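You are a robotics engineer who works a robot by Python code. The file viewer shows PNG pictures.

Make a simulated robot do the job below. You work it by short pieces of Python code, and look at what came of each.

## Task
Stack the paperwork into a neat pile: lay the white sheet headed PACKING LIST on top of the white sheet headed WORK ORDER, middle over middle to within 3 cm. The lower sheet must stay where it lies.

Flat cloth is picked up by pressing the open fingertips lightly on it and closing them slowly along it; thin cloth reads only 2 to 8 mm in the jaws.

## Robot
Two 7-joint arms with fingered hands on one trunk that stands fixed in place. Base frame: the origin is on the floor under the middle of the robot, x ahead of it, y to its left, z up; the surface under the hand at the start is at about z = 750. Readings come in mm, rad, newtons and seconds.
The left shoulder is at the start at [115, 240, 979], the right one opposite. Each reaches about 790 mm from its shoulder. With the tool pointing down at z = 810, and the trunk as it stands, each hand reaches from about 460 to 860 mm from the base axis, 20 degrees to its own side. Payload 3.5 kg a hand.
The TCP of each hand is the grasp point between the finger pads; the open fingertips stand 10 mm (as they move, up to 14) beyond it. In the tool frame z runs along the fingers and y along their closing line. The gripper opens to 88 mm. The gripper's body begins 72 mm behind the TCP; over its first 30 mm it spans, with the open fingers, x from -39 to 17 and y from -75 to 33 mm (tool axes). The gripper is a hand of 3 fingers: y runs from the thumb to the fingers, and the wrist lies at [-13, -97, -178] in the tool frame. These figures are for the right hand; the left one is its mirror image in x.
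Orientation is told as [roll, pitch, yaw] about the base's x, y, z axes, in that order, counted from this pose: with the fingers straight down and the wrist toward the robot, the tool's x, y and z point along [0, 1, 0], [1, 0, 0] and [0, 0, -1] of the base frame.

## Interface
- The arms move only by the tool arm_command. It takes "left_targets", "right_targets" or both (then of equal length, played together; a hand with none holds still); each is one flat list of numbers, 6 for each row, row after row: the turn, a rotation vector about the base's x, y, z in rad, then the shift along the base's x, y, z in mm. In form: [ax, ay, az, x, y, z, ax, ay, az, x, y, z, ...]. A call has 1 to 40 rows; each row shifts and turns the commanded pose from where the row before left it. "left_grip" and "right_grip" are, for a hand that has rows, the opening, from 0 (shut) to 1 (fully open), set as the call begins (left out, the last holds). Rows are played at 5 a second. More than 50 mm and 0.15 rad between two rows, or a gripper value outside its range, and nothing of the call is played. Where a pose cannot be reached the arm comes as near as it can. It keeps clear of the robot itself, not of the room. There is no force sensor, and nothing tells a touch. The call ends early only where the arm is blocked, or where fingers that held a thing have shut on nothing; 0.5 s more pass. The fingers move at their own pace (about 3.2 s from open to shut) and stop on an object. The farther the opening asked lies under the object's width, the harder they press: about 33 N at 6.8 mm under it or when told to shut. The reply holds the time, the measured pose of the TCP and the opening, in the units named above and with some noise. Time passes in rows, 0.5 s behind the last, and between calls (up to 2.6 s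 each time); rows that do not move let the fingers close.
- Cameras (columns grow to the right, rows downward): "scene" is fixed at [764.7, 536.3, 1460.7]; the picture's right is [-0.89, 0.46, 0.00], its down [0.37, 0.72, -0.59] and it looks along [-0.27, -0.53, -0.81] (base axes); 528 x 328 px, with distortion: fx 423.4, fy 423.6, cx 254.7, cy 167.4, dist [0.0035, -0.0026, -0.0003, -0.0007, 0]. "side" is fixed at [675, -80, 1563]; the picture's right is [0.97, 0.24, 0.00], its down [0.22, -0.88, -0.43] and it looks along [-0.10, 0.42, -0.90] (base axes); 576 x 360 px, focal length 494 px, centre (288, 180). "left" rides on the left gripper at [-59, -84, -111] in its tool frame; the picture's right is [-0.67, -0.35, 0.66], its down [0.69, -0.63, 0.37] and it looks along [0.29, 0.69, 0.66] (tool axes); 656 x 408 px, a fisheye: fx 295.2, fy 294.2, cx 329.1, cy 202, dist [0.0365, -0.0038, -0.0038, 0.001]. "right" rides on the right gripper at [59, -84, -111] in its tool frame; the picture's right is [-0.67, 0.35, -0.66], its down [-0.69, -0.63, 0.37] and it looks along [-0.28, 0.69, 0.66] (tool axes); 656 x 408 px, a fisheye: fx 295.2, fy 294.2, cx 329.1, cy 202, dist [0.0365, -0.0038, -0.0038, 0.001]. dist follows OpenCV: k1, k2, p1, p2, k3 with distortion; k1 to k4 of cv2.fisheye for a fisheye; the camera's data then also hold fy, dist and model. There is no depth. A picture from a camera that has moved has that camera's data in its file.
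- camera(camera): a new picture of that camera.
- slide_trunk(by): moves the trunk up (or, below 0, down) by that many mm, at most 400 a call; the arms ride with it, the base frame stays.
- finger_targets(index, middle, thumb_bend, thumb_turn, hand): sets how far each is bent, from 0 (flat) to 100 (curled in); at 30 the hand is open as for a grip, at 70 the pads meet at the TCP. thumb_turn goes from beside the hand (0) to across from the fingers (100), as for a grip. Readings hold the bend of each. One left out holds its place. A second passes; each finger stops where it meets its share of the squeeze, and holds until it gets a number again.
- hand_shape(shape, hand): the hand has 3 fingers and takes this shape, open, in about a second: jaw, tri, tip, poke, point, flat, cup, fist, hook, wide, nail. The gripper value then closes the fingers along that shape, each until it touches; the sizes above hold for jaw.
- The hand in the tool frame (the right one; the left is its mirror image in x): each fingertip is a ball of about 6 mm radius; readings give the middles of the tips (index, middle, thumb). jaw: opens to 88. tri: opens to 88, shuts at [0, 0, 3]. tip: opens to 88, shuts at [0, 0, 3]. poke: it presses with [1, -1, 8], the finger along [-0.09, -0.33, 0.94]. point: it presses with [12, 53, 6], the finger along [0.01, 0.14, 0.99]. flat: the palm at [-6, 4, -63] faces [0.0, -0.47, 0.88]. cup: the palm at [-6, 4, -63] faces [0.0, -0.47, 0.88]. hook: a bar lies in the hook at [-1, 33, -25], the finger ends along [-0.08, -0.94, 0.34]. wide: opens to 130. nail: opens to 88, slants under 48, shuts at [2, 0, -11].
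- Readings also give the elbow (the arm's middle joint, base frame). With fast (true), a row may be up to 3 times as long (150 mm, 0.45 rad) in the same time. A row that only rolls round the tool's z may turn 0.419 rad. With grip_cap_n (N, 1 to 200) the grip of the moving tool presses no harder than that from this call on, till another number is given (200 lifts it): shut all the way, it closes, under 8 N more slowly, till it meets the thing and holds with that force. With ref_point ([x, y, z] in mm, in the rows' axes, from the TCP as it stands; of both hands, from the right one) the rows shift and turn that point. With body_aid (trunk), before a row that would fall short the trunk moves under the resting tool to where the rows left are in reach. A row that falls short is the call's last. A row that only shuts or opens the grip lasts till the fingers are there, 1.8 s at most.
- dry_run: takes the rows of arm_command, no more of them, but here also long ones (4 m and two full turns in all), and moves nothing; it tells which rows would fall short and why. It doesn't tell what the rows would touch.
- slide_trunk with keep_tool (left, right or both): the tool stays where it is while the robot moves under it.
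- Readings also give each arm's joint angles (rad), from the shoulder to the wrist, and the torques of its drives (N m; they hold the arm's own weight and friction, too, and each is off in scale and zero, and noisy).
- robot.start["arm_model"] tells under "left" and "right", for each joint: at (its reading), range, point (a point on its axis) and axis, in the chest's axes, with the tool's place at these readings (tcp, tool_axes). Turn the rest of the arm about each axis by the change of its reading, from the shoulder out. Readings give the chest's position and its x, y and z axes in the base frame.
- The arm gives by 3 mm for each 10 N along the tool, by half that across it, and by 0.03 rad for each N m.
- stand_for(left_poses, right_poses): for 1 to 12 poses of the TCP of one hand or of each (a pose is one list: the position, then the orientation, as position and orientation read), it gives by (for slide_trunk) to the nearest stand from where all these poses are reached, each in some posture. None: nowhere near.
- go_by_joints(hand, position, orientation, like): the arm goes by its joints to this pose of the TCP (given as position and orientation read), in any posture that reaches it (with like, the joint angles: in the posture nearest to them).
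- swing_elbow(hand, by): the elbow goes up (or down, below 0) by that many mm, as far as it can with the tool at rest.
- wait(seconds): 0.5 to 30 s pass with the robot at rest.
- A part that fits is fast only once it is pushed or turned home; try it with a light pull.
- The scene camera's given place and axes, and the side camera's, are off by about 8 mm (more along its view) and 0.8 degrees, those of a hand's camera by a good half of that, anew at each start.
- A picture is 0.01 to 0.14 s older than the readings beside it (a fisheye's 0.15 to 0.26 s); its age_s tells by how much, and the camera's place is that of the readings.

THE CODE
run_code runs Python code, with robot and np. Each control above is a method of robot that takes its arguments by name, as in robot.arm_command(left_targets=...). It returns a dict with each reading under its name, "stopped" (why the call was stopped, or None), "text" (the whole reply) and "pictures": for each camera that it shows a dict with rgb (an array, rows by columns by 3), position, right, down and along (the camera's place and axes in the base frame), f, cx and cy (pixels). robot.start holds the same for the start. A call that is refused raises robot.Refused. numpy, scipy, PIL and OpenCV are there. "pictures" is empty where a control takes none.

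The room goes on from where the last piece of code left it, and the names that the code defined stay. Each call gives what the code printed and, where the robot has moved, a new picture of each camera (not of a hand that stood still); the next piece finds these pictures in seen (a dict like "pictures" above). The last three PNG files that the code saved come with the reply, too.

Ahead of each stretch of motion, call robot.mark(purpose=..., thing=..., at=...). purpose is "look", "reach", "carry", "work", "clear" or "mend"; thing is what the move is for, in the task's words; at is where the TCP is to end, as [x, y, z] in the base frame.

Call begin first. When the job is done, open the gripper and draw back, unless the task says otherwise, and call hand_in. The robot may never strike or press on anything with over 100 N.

Request:
begin()

```text
The code runs in /workdir/runs/start0.
time: 0.0
left_position: [441.3, 346.5, 989.9]
left_orientation: [-0.001, 0.002, 0.001]
left_finger_gap: 87.8
left_shape: jaw
left_bend: [30.0, 30.0, 30.0, 97.0]
left_fingertips: [[-4.9, 48.8, 2.1], [8.7, 50.1, 3.2], [-0.5, -49.7, 1.5]]
left_joint angles: [0.136, 1.714, 0.908, 2.197, 2.248, -1.899, 1.372]
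left_joint torques: [3.91, 8.42, 4.63, -2.36, -0.2, 0.04, -0.04]
left_elbow: [158.7, 533.4, 1032.7]
right_position: [574.1, -60.5, 990.6]
right_orientation: [0.0, -0.001, 0.0]
right_finger_gap: 88.0
right_shape: jaw
right_bend: [30.0, 30.0, 30.0, 97.0]
right_fingertips: [[5.2, 49.2, 2.4], [-9.5, 49.3, 3.1], [0.3, -50.5, 1.2]]
right_joint angles: [2.171, 0.97, -1.203, 1.819, 1.983, -1.948, 1.958]
right_joint torques: [18.02, 3.63, 6.52, -1.39, -0.38, 0.02, -0.02]
right_elbow: [394.8, -346.1, 1114.5]
trunk travel left (down, up): [-86.0, 369.0]
chest position: [80.0, 1.2, 991.0]
chest axes: [[0.9358, -0.0004, -0.3524], [0.0, 1.0, -0.0011], [0.3524, 0.001, 0.9358]]
at 0 s; pictures: scene, right, left, side
```

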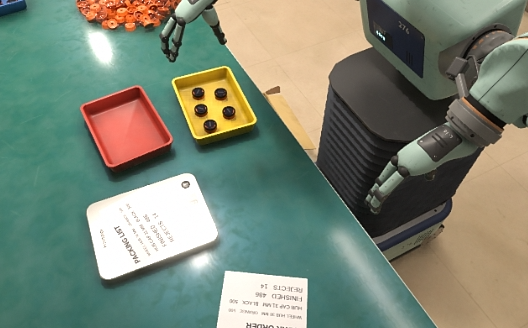

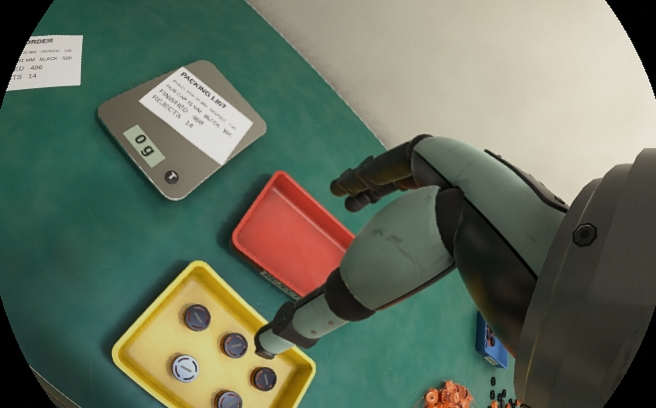

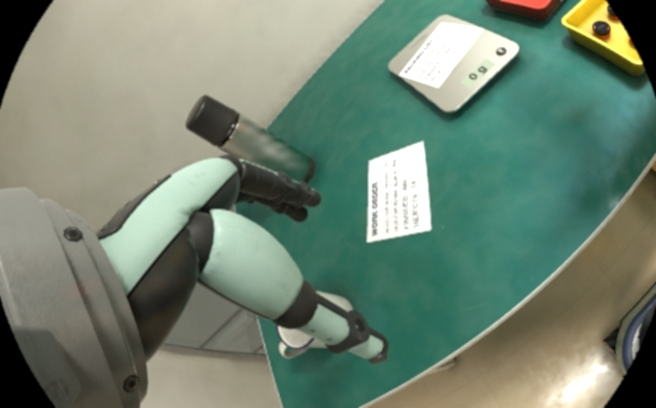

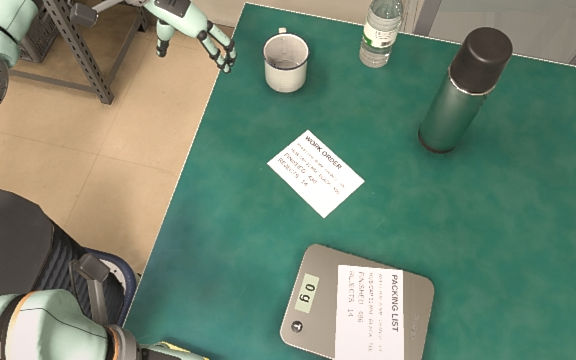

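```python
from PIL import Image
import cv2
P=robot.start['pictures']
for k,v in P.items():
    print(k,{a:(b if a!='rgb' else b.shape) for a,b in v.items()})
def crop(p,box,s,name):
    im=Image.fromarray(p['rgb']).crop(box)
    im=im.resize((im.width*s,im.height*s),Image.BICUBIC); im.save(name)
crop(P['scene'],(70,155,330,328),5,'a.png')
crop(P['side'],(250,110,450,360),5,'b.png')
crop(P['right'],(80,40,290,220),6,'c.png')
print(robot.start['arm_model'])
print(robot.start.keys())
```

```text
scene {'position': array([ 764.7,  536.3, 1460.7]), 'right': array([-0.8896,  0.4568,  0.    ]), 'down': array([ 0.3686,  0.7178, -0.5907]), 'along': array([-0.2698, -0.5255, -0.8069]), 'f': 423.4, 'cx': 254.7, 'cy': 167.4, 'fy': 423.6, 'dist': array([ 0.0035, -0.0026, -0.0003, -0.0007,  0.    ]), 'model': 'radial', 'age_s': 0.017, 'rgb': (328, 528, 3)}
right {'position': array([ 488.9,   -2.5, 1101.3]), 'right': array([ 0.3507, -0.6688,  0.6555]), 'down': array([-0.6293, -0.6867, -0.3639]), 'along': array([ 0.6934, -0.2849, -0.6618]), 'f': 295.2, 'cx': 329.1, 'cy': 202.0, 'fy': 294.2, 'dist': array([ 0.0365, -0.0038, -0.0038,  0.001 ]), 'model': 'fisheye', 'age_s': 0.235, 'rgb': (408, 656, 3)}
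left {'position': array([ 356.8,  288.2, 1101. ]), 'right': array([-0.3488, -0.6712, -0.654 ]), 'down': array([-0.6295,  0.6848, -0.3669]), 'along': array([ 0.6942,  0.2838, -0.6615]), 'f': 295.2, 'cx': 329.1, 'cy': 202.0, 'fy': 294.2, 'dist': array([ 0.0365, -0.0038, -0.0038,  0.001 ]), 'model': 'fisheye', 'age_s': 0.187, 'rgb': (408, 656, 3)}
side {'position': array([ 675.,  -80., 1563.]), 'right': array([0.9705, 0.2413, 0.    ]), 'down': array([ 0.218 , -0.8767, -0.4288]), 'along': array([-0.1035,  0.4161, -0.9034]), 'f': 494.5, 'cx': 288.0, 'cy': 180.0, 'age_s': 0.036, 'rgb': (360, 576, 3)}
{'left': {'at': [0.13666, 1.71374, 0.90757, 2.19754, 2.24729, -1.89927, 1.37131], 'range': [[-1.15192, 2.96706], [-0.40143, 2.56563], [-2.56563, 2.56563], [0.03491, 2.51327], [-2.86234, 2.86234], [-2.86234, 2.86234], [-3.00197, 3.00197]], 'point': [[35.4, 172.0, 0.3], [38.1, 239.3, 0.5], [39.9, 328.7, 13.6], [58.7, 533.3, 68.8], [103.6, 491.0, 142.3], [180.0, 356.9, 260.5], [226.6, 356.9, 231.2]], 'axis': [[0.0016, -0.955, -0.2965], [0.9901, -0.04, 0.1344], [-0.0203, -0.9892, -0.1449], [0.8657, 0.0551, -0.4975], [-0.3932, 0.69, -0.6078], [-0.8751, -0.1721, -0.4522], [-0.8464, -0.0014, 0.5325]], 'slides': [False, False, False, False, False, False, False], 'tcp': [333.8, 344.5, 128.7], 'tool_axes': [[-0.0011, 1.0, 0.0008], [0.9347, 0.0007, 0.3555], [0.3555, 0.0012, -0.9347]]}, 'right': {'at': [2.17067, 0.96953, -1.20271, 1.81793, 1.98217, -1.94866, 1.95843], 'range': [[-1.15192, 2.96706], [-0.40143, 2.56563], [-2.56563, 2.56563], [0.03491, 2.51327], [-2.86234, 2.86234], [-2.86234, 2.86234], [-3.00197, 3.00197]], 'point': [[35.5, -174.1, -0.1], [51.9, -232.3, 29.7], [110.1, -274.1, 84.7], [253.9, -346.0, 224.0], [283.7, -264.1, 264.0], [304.4, -75.7, 307.1], [351.0, -75.6, 277.8]], 'axis':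 [[-0.0009, -0.9556, 0.2946], [0.568, -0.2429, -0.7863], [0.6447, -0.4625, 0.6086], [-0.7141, -0.0802, 0.6955], [0.1069, 0.9693, 0.2215], [0.8499, 0.328, 0.4125], [0.8465, 0.001, -0.5324]], 'slides': [False, False, False, False, False, False, False], 'tcp': [458.2, -62.8, 175.3], 'tool_axes': [[-0.001, 1.0, 0.0003], [0.9346, 0.0008, 0.3557], [0.3557, 0.0007, -0.9346]]}}
dict_keys(['stopped', 'text', 'time', 'left_position', 'left_orientation', 'left_finger_gap', 'left_shape', 'left_bend', 'left_fingertips', 'left_joint angles', 'left_joint torques', 'left_elbow', 'right_position', 'right_orientation', 'right_finger_gap', 'right_shape', 'right_bend', 'right_fingertips', 'right_joint angles', 'right_joint torques', 'right_elbow', 'trunk travel left (down, up)', 'chest position', 'chest axes', 'pictures', 'arm_model'])
at 0 s; pictures: a.png, b.png, c.png
```

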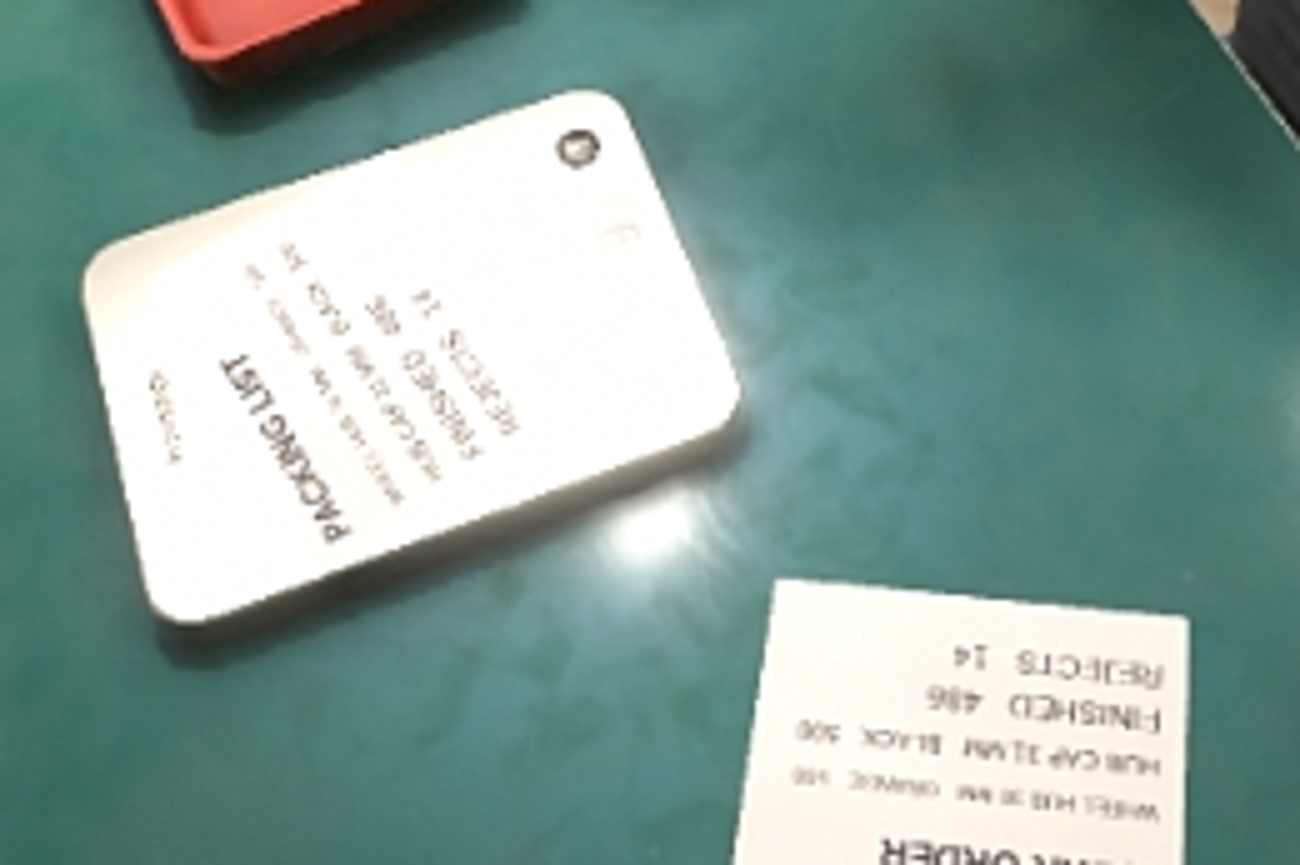

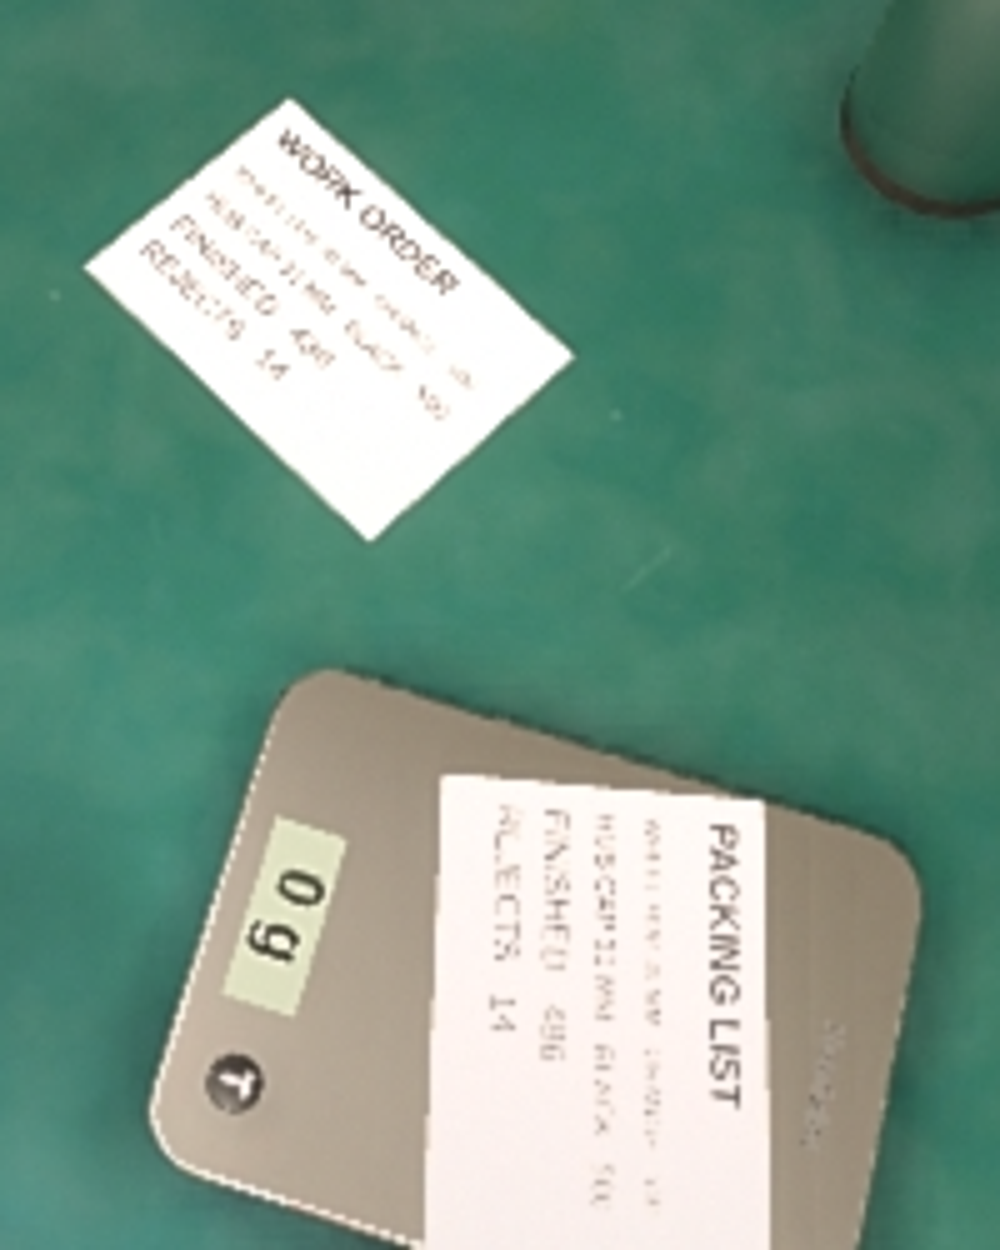

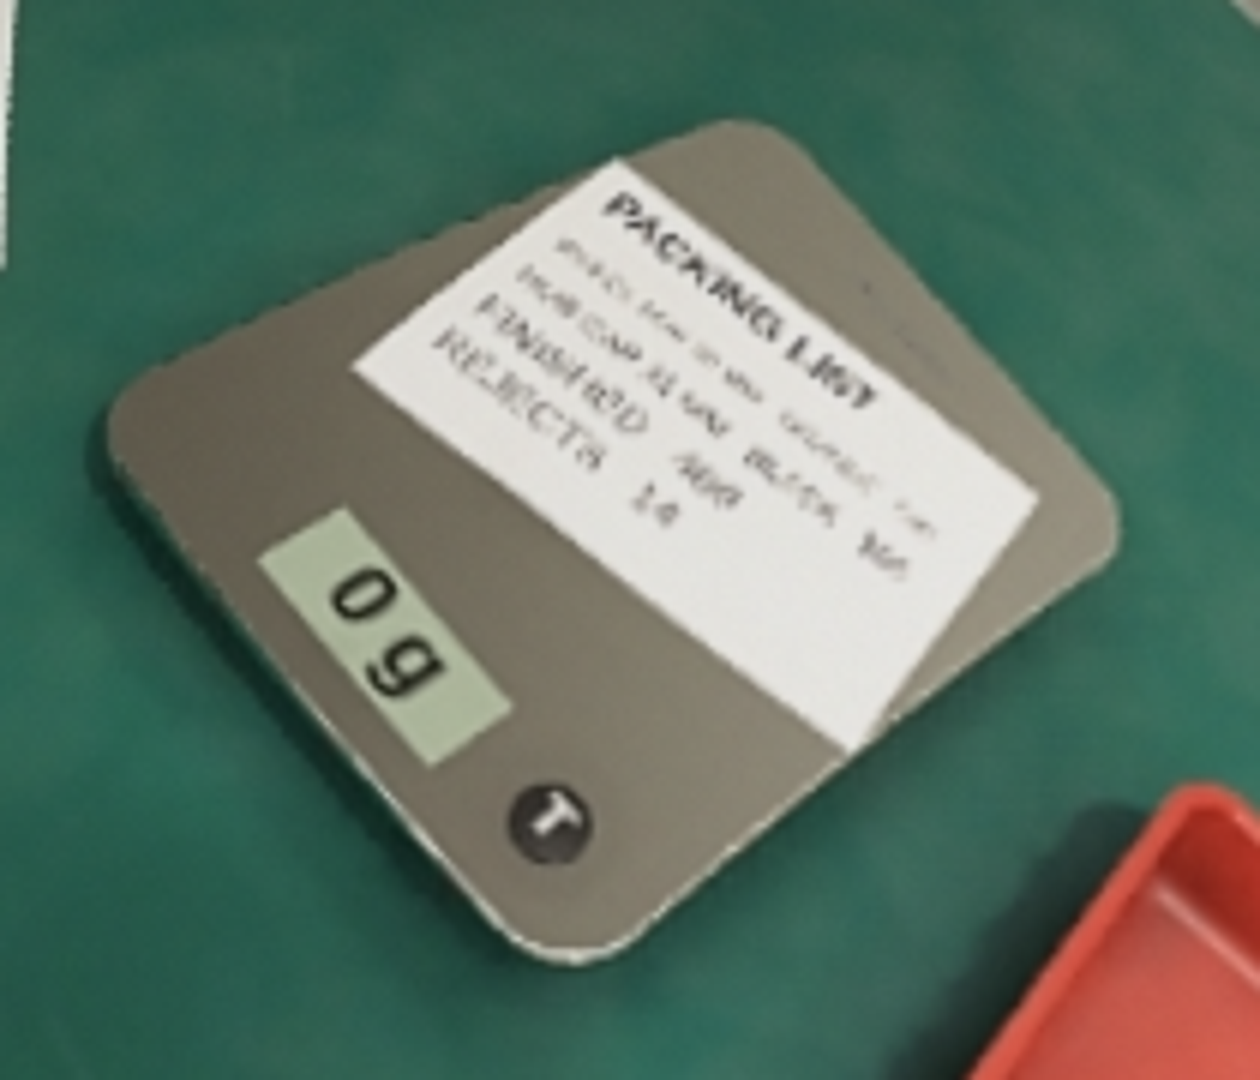

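```python
crop(P['left'],(350,0,530,250),5,'a.png')
def ray(p,uv):
    K=np.array([[p['f'],0,p['cx']],[0,p.get('fy',p['f']),p['cy']],[0,0,1.]])
    pt=np.array(uv,float).reshape(1,1,2)
    if p.get('model')=='fisheye': n=cv2.fisheye.undistortPoints(pt,K,np.array(p['dist'],float))[0,0]
    elif 'dist' in p: n=cv2.undistortPoints(pt,K,np.array(p['dist'],float))[0,0]
    else: n=cv2.undistortPoints(pt,K,None)[0,0]
    d=n[0]*p['right']+n[1]*p['down']+p['along']
    return np.array(p['position'],float),d/np.linalg.norm(d)
def onz(p,uv,z):
    o,d=ray(p,uv); return o+d*(z-o[2])/d[2]
def proj(p,X):
    X=np.atleast_2d(np.array(X,float))-p['position']
    c=np.stack([X@p['right'],X@p['down'],X@p['along']],1)
    K=np.array([[p['f'],0,p['cx']],[0,p.get('fy',p['f']),p['cy']],[0,0,1.]])
    if p.get('model')=='fisheye': return cv2.fisheye.projectPoints(c.reshape(-1,1,3),np.zeros(3),np.zeros(3),K,np.array(p['dist'],float))[0][:,0]
    return cv2.projectPoints(c.reshape(-1,1,3),np.zeros(3),np.zeros(3),K,np.array(p['dist'],float) if 'dist' in p else None)[0][:,0]
def tri(obs):
    A=np.zeros((3,3));b=np.zeros(3);rs=[ray(p,uv) for p,uv in obs]
    for o,d in rs:
        M=np.eye(3)-np.outer(d,d);A+=M;b+=M@o
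    X=np.linalg.solve(A,b)
    return X,[round(float(np.linalg.norm(np.cross(X-o,d))),1) for o,d in rs]
def un(box,s,uv): return (box[0]+(uv[0]+.5)/s-.5, box[1]+(uv[1]+.5)/s-.5)
sc=lambda u,v:(P['scene'],un((70,155),5,(u,v)))
sd=lambda u,v:(P['side'],un((250,110),5,(u,v)))
rt=lambda u,v:(P['right'],un((80,40),6,(u,v)))
np.set_printoptions(precision=1,suppress=True)
print('T',tri([sc(578,148),sd(235,1083),rt(551,824)]))
print('PL TL',tri([sd(764,801),rt(617,156)]))
print('PL BL',tri([sd(441,774),rt(351,366)]))
print('WO BL',tri([sc(1189,617),sd(83,267)]))
print('WO BR',tri([sc(776,578),sd(370,543)]))
for z in (750,):
  for uv in [(290,97),(576,355),(370,543),(83,267)]: print(onz(*sd(*uv),z))
for z in (765,770,775):
  print([onz(*rt(*uv),z) for uv in [(617,156),(1040,495),(851,754),(351,366)]])
```

```text
T (array([667.1,  51. , 761.3]), [6.1, 10.9, 6.0])
PL TL (array([801.9, 172. , 783. ]), [3.4, 3.4])
PL BL (array([699.2, 153.8, 787.2]), [2.8, 2.8])
WO BL (array([540.4, 324.3, 733.4]), [8.9, 8.9])
WO BR (array([667.3, 243.2, 732.6]), [7.3, 7.3])
[592.2 408.3 750. ]
[717.7 327.  750. ]
[660.4 237.5 750. ]
[534.3 318.5 750. ]
[array([819.5, 185.7, 765. ]), array([844.5,  38.7, 765. ]), array([738.6,  20.9, 765. ]), array([713.7, 168. , 765. ])]
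[array([814.6, 182.9, 770. ]), array([839.2,  38. , 770. ]), array([734.9,  20.6, 770. ]), array([710.3, 165.5, 770. ])]
[array([809.7, 180.1, 775. ]), array([833.9,  37.4, 775. ]), array([731.1,  20.2, 775. ]), array([707. , 162.9, 775. ])]
at 0 s; pictures: a.png
```

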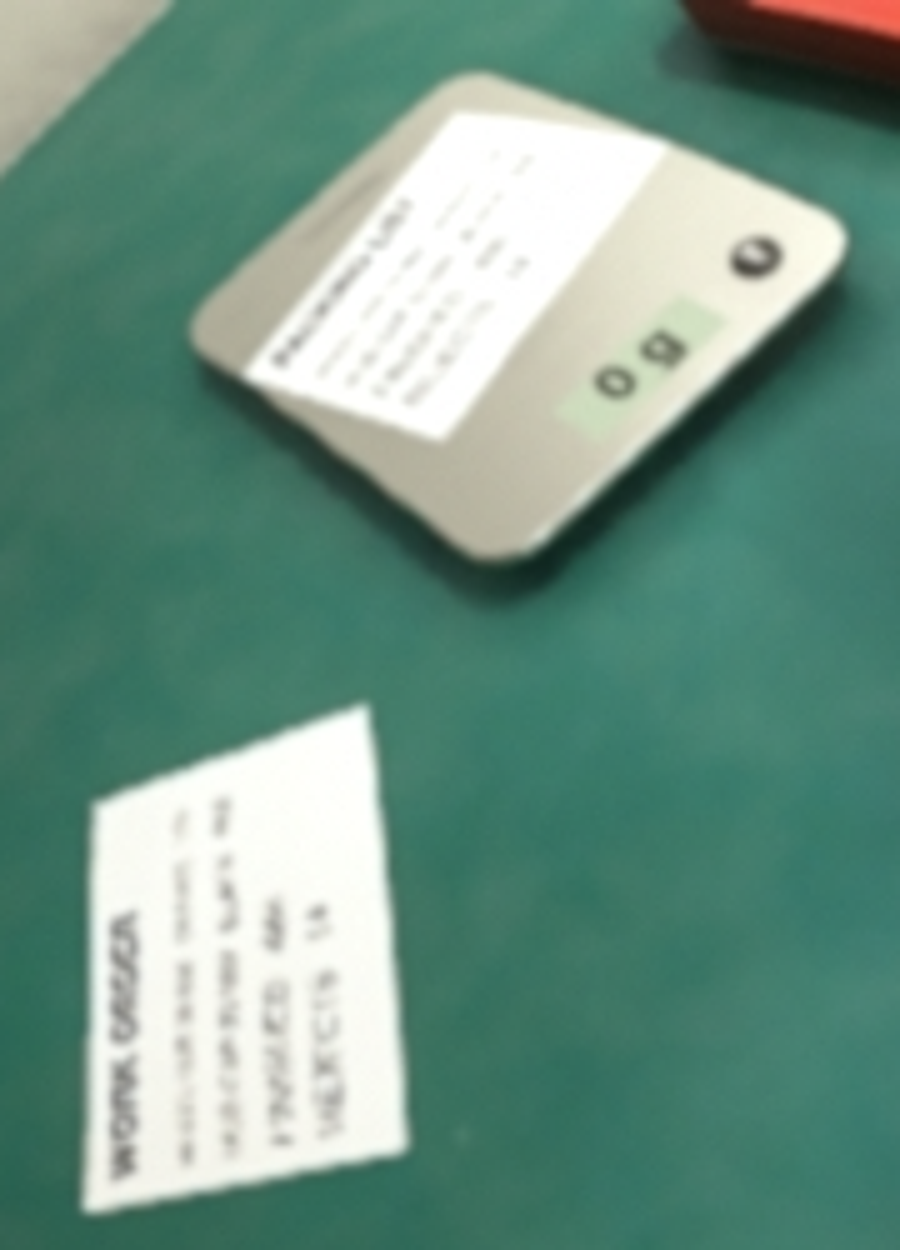

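```python
from scipy.optimize import least_squares
from scipy.spatial.transform import Rotation as Rot
lf=lambda u,v:(P['left'],un((350,0),5,(u,v)))
O={'scene':{'wBR':sc(776,578),'wBL':sc(1189,617),'T':sc(578,148)},
 'side':{'wTL':sd(290,97),'wTR':sd(576,355),'wBR':sd(370,543),'wBL':sd(83,267),'pTL':sd(764,801),'pBL':sd(441,774),'T':sd(235,1083),'d1':sd(277,816),'d2':sd(348,839),'d3':sd(295,1018),'d4':sd(222,994)},
 'right':{'pTL':rt(617,156),'pTR':rt(1040,495),'pBR':rt(851,754),'pBL':rt(351,366),'T':rt(551,824),'d1':rt(257,558),'d2':rt(343,506),'d3':rt(513,707),'d4':rt(433,768),'wTR':(P['right'],(82.3,35)),'wBR':(P['right'],(80.6,84.8))},
 'left':{'wTL':lf(84,1214),'wTR':lf(93,803),'wBR':lf(368,703),'wBL':lf(409,1151),'pTL':lf(243,376),'pTR':lf(455,111),'pBR':lf(669,147),'pBL':lf(442,443),'T':lf(756,258)}}
def adj(p,e):
    q=dict(p);B=np.stack([p['right'],p['down'],p['along']],1)
    B2=B@Rot.from_rotvec(e[3:]).as_matrix()
    q['position']=p['position']+B@e[:3];q['right'],q['down'],q['along']=B2.T;return q
def rect(c,a,z,L=148,W=105):
    u=np.array([np.cos(a),np.sin(a),0]);l=np.array([-u[1],u[0],0]);c=np.array([c[0],c[1],z])
    return dict(TL=c+u*W/2+l*L/2,TR=c+u*W/2-l*L/2,BR=c-u*W/2-l*L/2,BL=c-u*W/2+l*L/2)
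cams=['scene','side','right','left']
def pts(x):
    d={}
    for k,v in rect(x[0:2],x[2],x[3],x[8],x[9]).items(): d['w'+k]=v
    for k,v in rect(x[4:6],x[6],x[7],x[8],x[9]).items(): d['p'+k]=v
    for i,k in enumerate(['T','d1','d2','d3','d4']): d[k]=np.array([x[10+2*i],x[11+2*i],x[7]-0.5])
    return d
OB=[(c,k,p,uv) for c in O for k,(p,uv) in O[c].items()]
def res(x):
    d=pts(x);r=[]
    E={c:x[20+6*i:26+6*i] for i,c in enumerate(cams)}
    for c,k,p,uv in OB: r+=list((proj(adj(p,E[c]),d[k])[0]-uv)/0.5)
    for c in cams:
        s=1 if c in('scene','side') else .55
        r+=list(E[c]/(s*np.array([5,5,8,.009,.009,.009])))
    r.append((x[3]-750.5)/5)
    return np.array(r)
x0=np.r_[626,323,1.0,750,775,100,.17,770,148,105,667,51,660,140,680,140,680,80,660,80,np.zeros(24)]
S=least_squares(res,x0,x_scale='jac');X=S.x
sig=np.sqrt(np.diag(np.linalg.inv(S.jac.T@S.jac)))
np.set_printoptions(precision=3,suppress=True)
print(X[:20],sig[:10],S.cost);print(X[20:].reshape(4,6))
for yaw in (X[6],X[6]-np.pi/2):
    print(yaw,robot.stand_for(left_poses=[[X[4],X[5],780,0,0,yaw],[X[4],X[5],860,0,0,yaw],[X[0],X[1],760,0,0,yaw+X[2]-X[6]]])['text'])
p0=np.array(robot.start['left_position'])
print(robot.dry_run(left_targets=[0,0,X[6],X[4]-p0[0],X[5]-p0[1],850-p0[2], 0,0,0,0,0,-72, 0,0,0,0,0,80, 0,0,X[2]-X[6],X[0]-X[4],X[1]-X[5],0, 0,0,0,0,0,-98])['text'])
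```

```text
[637.97  331.23    0.998 749.433 775.729 101.394   0.16  767.884 147.957
 105.45  668.994  53.713 662.576 139.243 686.374 137.703 682.372  77.961
 658.674  79.169] [2.944 2.57  0.004 3.393 3.508 2.337 0.005 3.337 1.133 0.931] 10.194707142713046
[[ 1.889 -2.251 -7.288  0.005  0.002 -0.003]
 [ 4.112 -3.323  8.059  0.001  0.011 -0.004]
 [ 0.202  0.2    0.718 -0.004 -0.002  0.005]
 [ 1.292 -0.596 -1.575  0.    -0.    -0.002]]
0.16017419567803673 by: None
-1.4106221311168599 by: None
every row is in reach
left fingertips at the last pose, as now bent (base frame): [[667.0, 369.0, 761.0], [656.0, 377.0, 760.0], [610.0, 288.0, 762.0]]
at 0 s; pictures: scene, side
```

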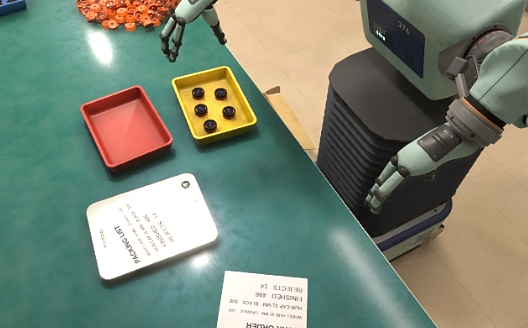

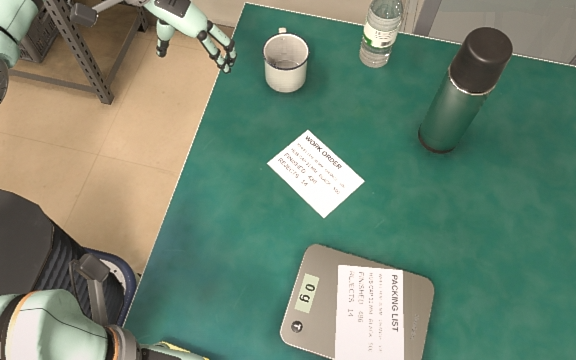

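```python
for ps in ([776,101,780,0,0,.16],[776,101,860,0,0,.16],[638,331,760,0,0,1.0],[638,331,840,0,0,1.0],[776,101,780,0,0,-.3],[638,331,760,0,0,.54]):
    print(ps,robot.stand_for(left_poses=[ps])['text'])
for yaw in (.16,-.3,-1.41):
  for dx in (0,15):
    print(yaw,dx,robot.dry_run(left_targets=[0,0,yaw,X[4]+dx-p0[0],X[5]-p0[1],850-p0[2], 0,0,0,0,0,-78, 0,0,0,0,0,80, 0,0,X[2]-X[6],X[0]-X[4],X[1]-X[5],0, 0,0,0,0,0,-98])['text'])
sdc=adj(P['side'],X[26:32])
print('thermos',onz(sdc,(438,137),750),'mug',onz(sdc,(286,77),750),'bottle',onz(sdc,(375,56),750))
```

```text
[776, 101, 780, 0, 0, 0.16] by: None
[776, 101, 860, 0, 0, 0.16] by: None
[638, 331, 760, 0, 0, 1.0] by: 0.0
[638, 331, 840, 0, 0, 1.0] by: 0.0
[776, 101, 780, 0, 0, -0.3] by: None
[638, 331, 760, 0, 0, 0.54] by: 0.0
0.16 0 every row is in reach
left fingertips at the last pose, as now bent (base frame): [[667.0, 369.0, 755.0], [656.0, 377.0, 754.0], [610.0, 288.0, 756.0]]
0.16 15 every row is in reach
left fingertips at the last pose, as now bent (base frame): [[682.0, 369.0, 755.0], [671.0, 377.0, 754.0], [625.0, 288.0, 756.0]]
-0.3 0 every row is in reach
left fingertips at the last pose, as now bent (base frame): [[681.0, 351.0, 755.0], [675.0, 364.0, 754.0], [594.0, 305.0, 756.0]]
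-0.3 15 every row is in reach
left fingertips at the last pose, as now bent (base frame): [[696.0, 351.0, 755.0], [690.0, 364.0, 754.0], [609.0, 305.0, 756.0]]
-1.41 0 left hand would fall short: row 1, 2, 3, 4 (row 1: the arm is stretched; short by 40.0 mm and 0.122 rad; another posture of the arm reaches the last pose; with body_aid the robot looks for a place from which the rows are in reach)
left fingertips at the last pose, as now bent (base frame): [[675.0, 300.0, 755.0], [684.0, 311.0, 754.0], [595.0, 357.0, 756.0]]
-1.41 15 left hand would fall short: row 1, 2, 3, 4 (row 1: the arm is stretched; short by 55.0 mm and 0.175 rad; another posture of the arm reaches the last pose; with body_aid the robot looks for a place from which the rows are in reach)
left fingertips at the last pose, as now bent (base frame): [[690.0, 300.0, 755.0], [699.0, 311.0, 754.0], [610.0, 357.0, 756.0]]
thermos [847.675 459.794 750.   ] mug [535.072 523.908 750.   ] bottle [699.704 620.953 750.   ]
at 0 s; pictures: scene, side
```

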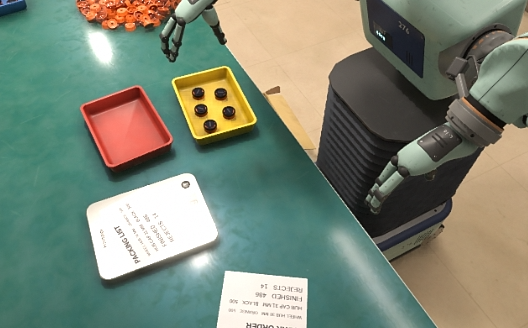

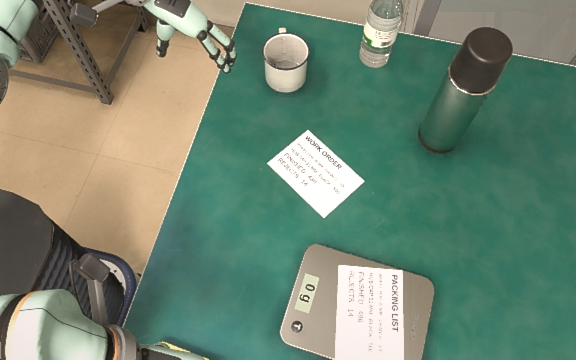

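```python
np.set_printoptions(precision=1,suppress=True)
cmd=np.r_[p0,0.0]   # commanded x,y,z,yaw of the left hand
def show(r):
    print(r['stopped'],{k:r[k] for k in ['time','left_position','left_orientation','left_finger_gap','left_bend','left_fingertips','left_joint angles','left_joint torques','chest position']})
def path(to,n,c1=None,c2=None):
    a=cmd.copy();b=np.array(to,float)
    c1=a+(b-a)/3 if c1 is None else np.array(c1,float); c2=a+2*(b-a)/3 if c2 is None else np.array(c2,float)
    t=np.linspace(0,1,n+1);s=(0.6*(3*t**2-2*t**3)+0.4*t)[:,None]
    return (1-s)**3*a+3*(1-s)**2*s*c1+3*(1-s)*s**2*c2+s**3*b
def rows(Q):
    return [float(v) for d in np.diff(Q,axis=0) for v in (0,0,d[3],d[0],d[1],d[2])]
def play(Q,**k):
    global cmd
    r=robot.arm_command(left_targets=rows(Q),**k);cmd=Q[-1].copy();show(r);return r
Q=path([775,101,812,.16],18,c1=[560,280,960,.05],c2=[765,110,905,.16])
print(np.linalg.norm(np.diff(Q[:,:3],axis=0),axis=1).max())
d=robot.dry_run(left_targets=rows(Q))['text'];print(d)
if 'every row' in d:
    robot.mark(purpose='reach',thing='white sheet headed PACKING LIST',at=[775,101,780])
    r=play(Q,left_grip=0.68)
```

```text
39.46058981072869
every row is in reach
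left fingertips at the last pose, as now bent (base frame): [[823.0, 103.0, 813.0], [822.0, 117.0, 812.0], [724.0, 92.0, 814.0]]
None {'time': 5.4, 'left_position': [773.0, 101.0, 814.6], 'left_orientation': [-0.002, 0.001, 0.163], 'left_finger_gap': 58.6, 'left_bend': [43.0, 42.0, 44.0, 99.0], 'left_fingertips': [[-4.9, 35.9, 2.5], [8.9, 36.5, 2.6], [-0.1, -37.7, 2.1]], 'left_joint angles': [1.648, 0.48, -0.731, 0.953, 1.105, -1.648, 1.321], 'left_joint torques': [16.57, 3.96, 3.93, 2.31, -0.18, 0.01, -0.07], 'chest position': [81.8, -0.2, 992.4]}
at 5 s; pictures: scene, left, side
```

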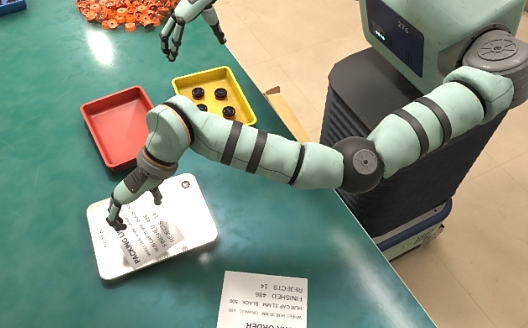

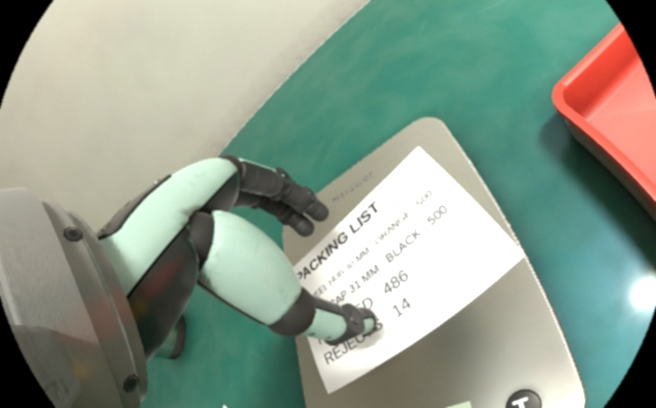

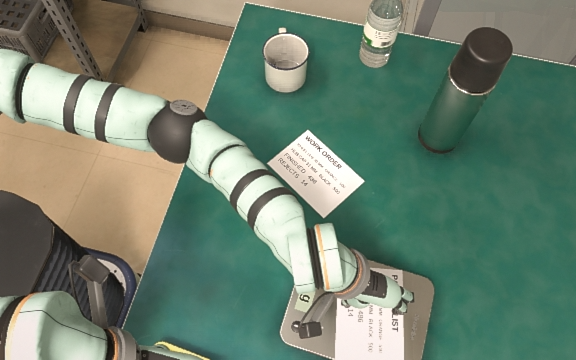

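```python
r=robot.camera(camera='left');L1=r['pictures']['left'];print(r['text'][:300])
crop(L1,(270,120,570,408),4,'a.png')
S1=robot.camera(camera='side')['pictures']['side'];crop(S1,(270,230,450,360),6,'b.png')
C1=robot.camera(camera='scene')['pictures']['scene'];crop(C1,(70,155,230,290),7,'c.png')
```

```text
taken
at 5 s; pictures: a.png, b.png, c.png
```

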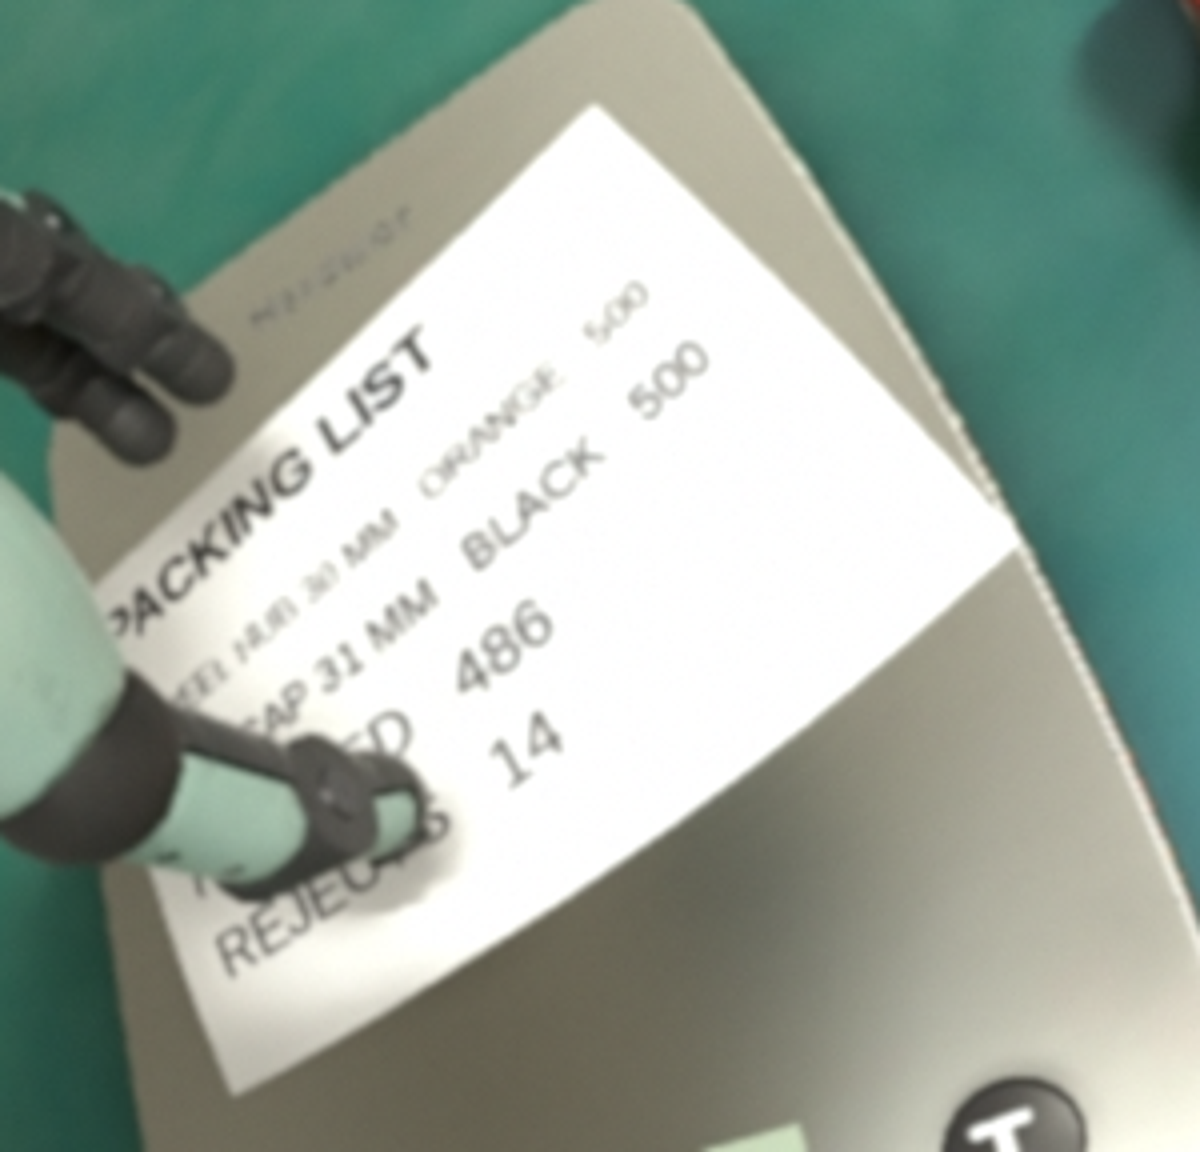

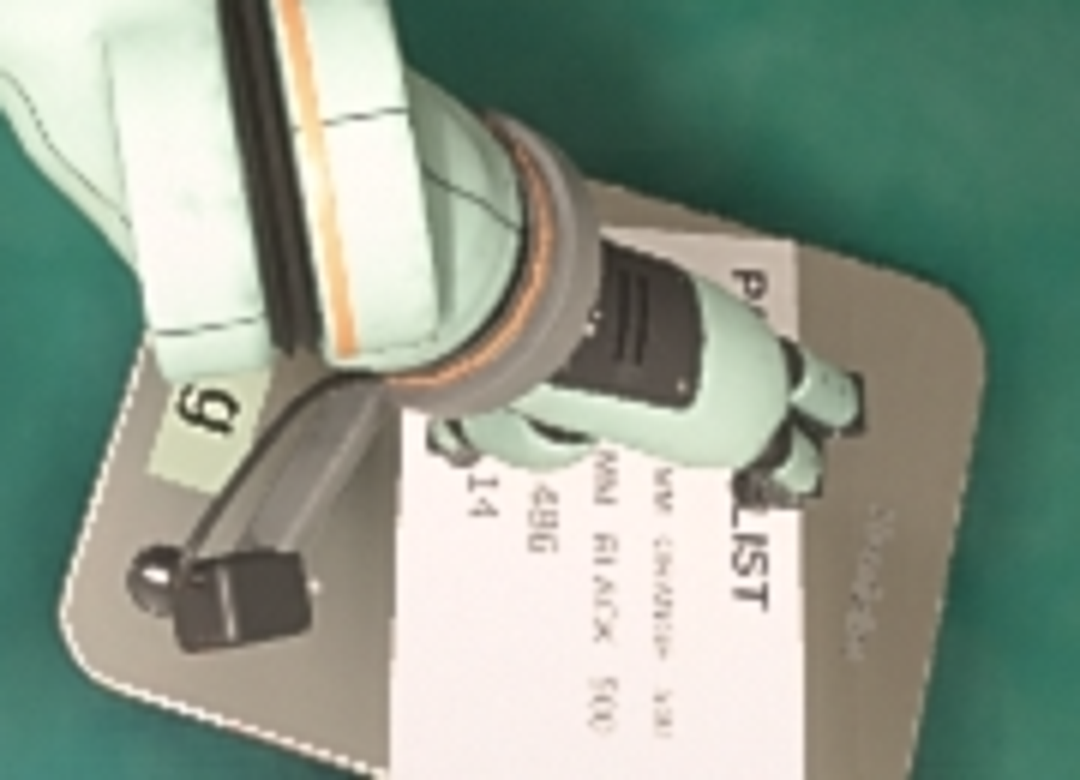

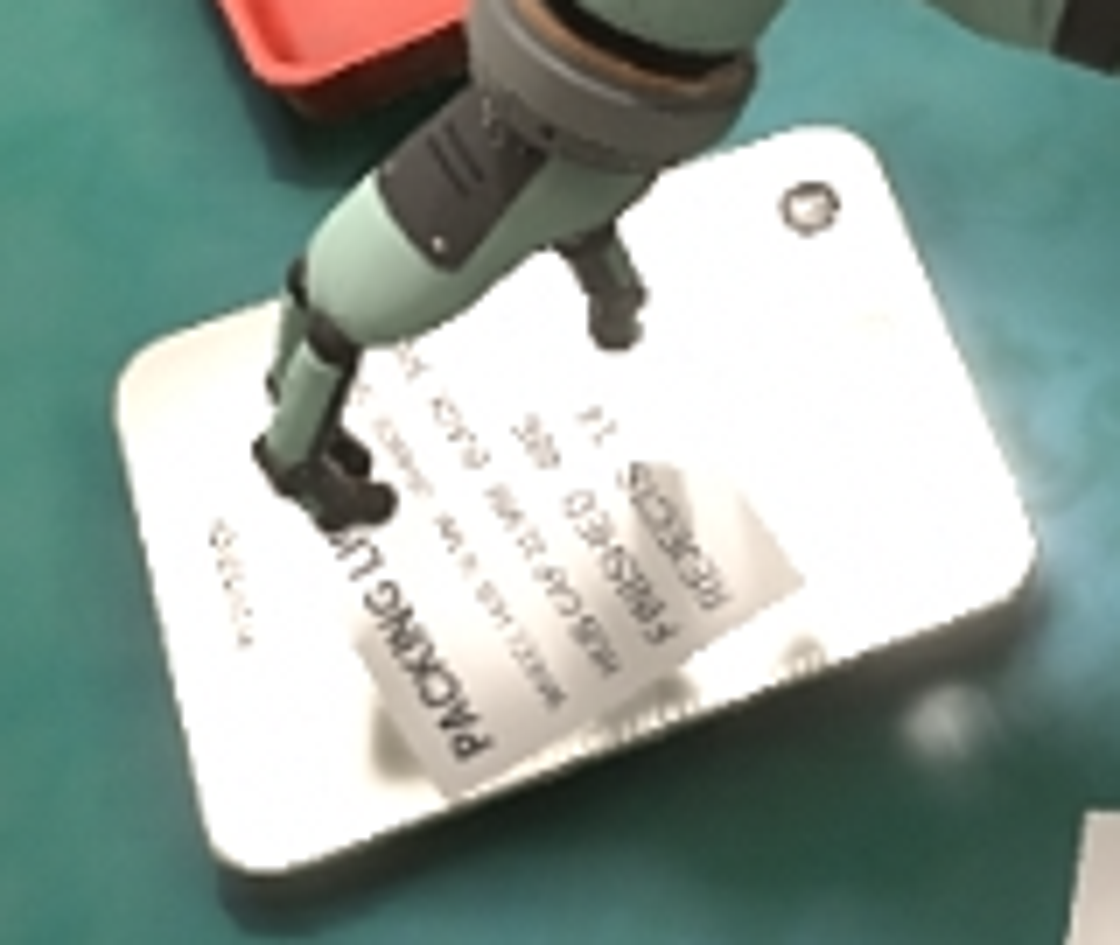

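```python
l1=lambda u,v:(L1,un((270,120),4,(u,v)))
c1=lambda u,v:(C1,un((70,155),7,(u,v)))
R0=np.array([[0,1,0],[1,0,0],[0,0,-1.]]).T
def toolR(o): return Rot.from_euler('xyz',o).as_matrix()@R0
tp=np.array([773.0,101.0,814.6]);TR_=toolR([-0.002,0.001,0.163])
print(L1['position'],tp+TR_@np.array([-59,-84,-111]))
FX={'i':tp+TR_@np.array([-4.9,35.9,2.5]),'m':tp+TR_@np.array([8.9,36.5,2.6]),'t':tp+TR_@np.array([-.1,-37.7,2.1])}
OB+=[('left','pTR',*l1(595,101)),('left','pBR',*l1(1027,536)),('left','pBL',*l1(236,1098)),('left','d3',*l1(799,1123)),
     ('left','i',*l1(202,372)),('left','m',*l1(143,433)),('scene','m',*c1(375,503)),('scene','t',*c1(613,328)),('scene','pBL',*c1(806,582)),('scene','pTL',*c1(455,808))]
pts0=pts
def pts(x):
    d=pts0(x);d.update(FX);return d
S=least_squares(res,X,x_scale='jac');X=S.x
sig=np.sqrt(np.diag(np.linalg.inv(S.jac.T@S.jac)))
np.set_printoptions(precision=3,suppress=True)
print(X[:20],sig[:10],S.cost);print(X[20:].reshape(4,6));print(S.fun[2*len(OB)-20:2*len(OB)]*.5)
```

```text
[698.7  29.1 925.2] [699.8  29.4 925.8]
[640.75  329.84    0.997 750.639 778.554  99.608   0.163 769.631 148.059
 105.174 671.592  52.055 665.178 137.594 688.978 136.059 684.935  76.602
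 661.272  77.567] [0.88  0.658 0.004 1.011 0.582 0.474 0.003 0.648 0.406 0.395] 19.446269675869242
[[  1.356  -3.353 -11.259   0.004  -0.     -0.001]
 [  5.149  -2.372   6.181   0.001   0.012  -0.003]
 [  2.514  -0.849   1.4    -0.003   0.      0.005]
 [  0.866  -4.558  -2.786  -0.002  -0.002  -0.002]]
[ 0.014  0.009  0.017  0.057 -0.091  0.153  0.112 -0.07   0.117  0.327
 -0.159 -0.557 -0.341  0.017  0.56  -0.089  0.939  0.184 -0.843  0.247]
at 5 s; pictures: none, as the robot has not moved
```

```python
np.set_printoptions(precision=1,suppress=True)
robot.mark(purpose='reach',thing='white sheet headed PACKING LIST',at=[778.5,99.6,778])
r=play(path([780,99.6,777.5,.16],8,c1=[779,100,800,.16],c2=[780,99.6,783,.16]))
def look():
    global L,Rr,Sd,Sc
    L=robot.camera(camera='left')['pictures']['left'];crop(L,(250,90,610,408),3,'a.png')
    Rr=robot.camera(camera='right')['pictures']['right'];crop(Rr,(80,40,290,220),5,'b.png')
    Sc=robot.camera(camera='scene')['pictures']['scene'];crop(Sc,(70,155,230,290),6,'c.png')
look()
```

```text
None {'time': 7.3, 'left_position': [778.3, 99.2, 780.3], 'left_orientation': [-0.001, 0.001, 0.163], 'left_finger_gap': 58.6, 'left_bend': [43.0, 42.0, 44.0, 99.0], 'left_fingertips': [[-4.9, 35.9, 2.5], [8.9, 36.5, 2.6], [-0.1, -37.7, 2.1]], 'left_joint angles': [1.62, 0.443, -0.756, 0.88, 1.042, -1.539, 1.279], 'left_joint torques': [16.98, 4.09, 3.95, 2.55, -0.16, 0.04, 0.03], 'chest position': [81.9, -0.3, 992.4]}
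at 7 s; pictures: scene, left, side, a.png, b.png, c.png
```

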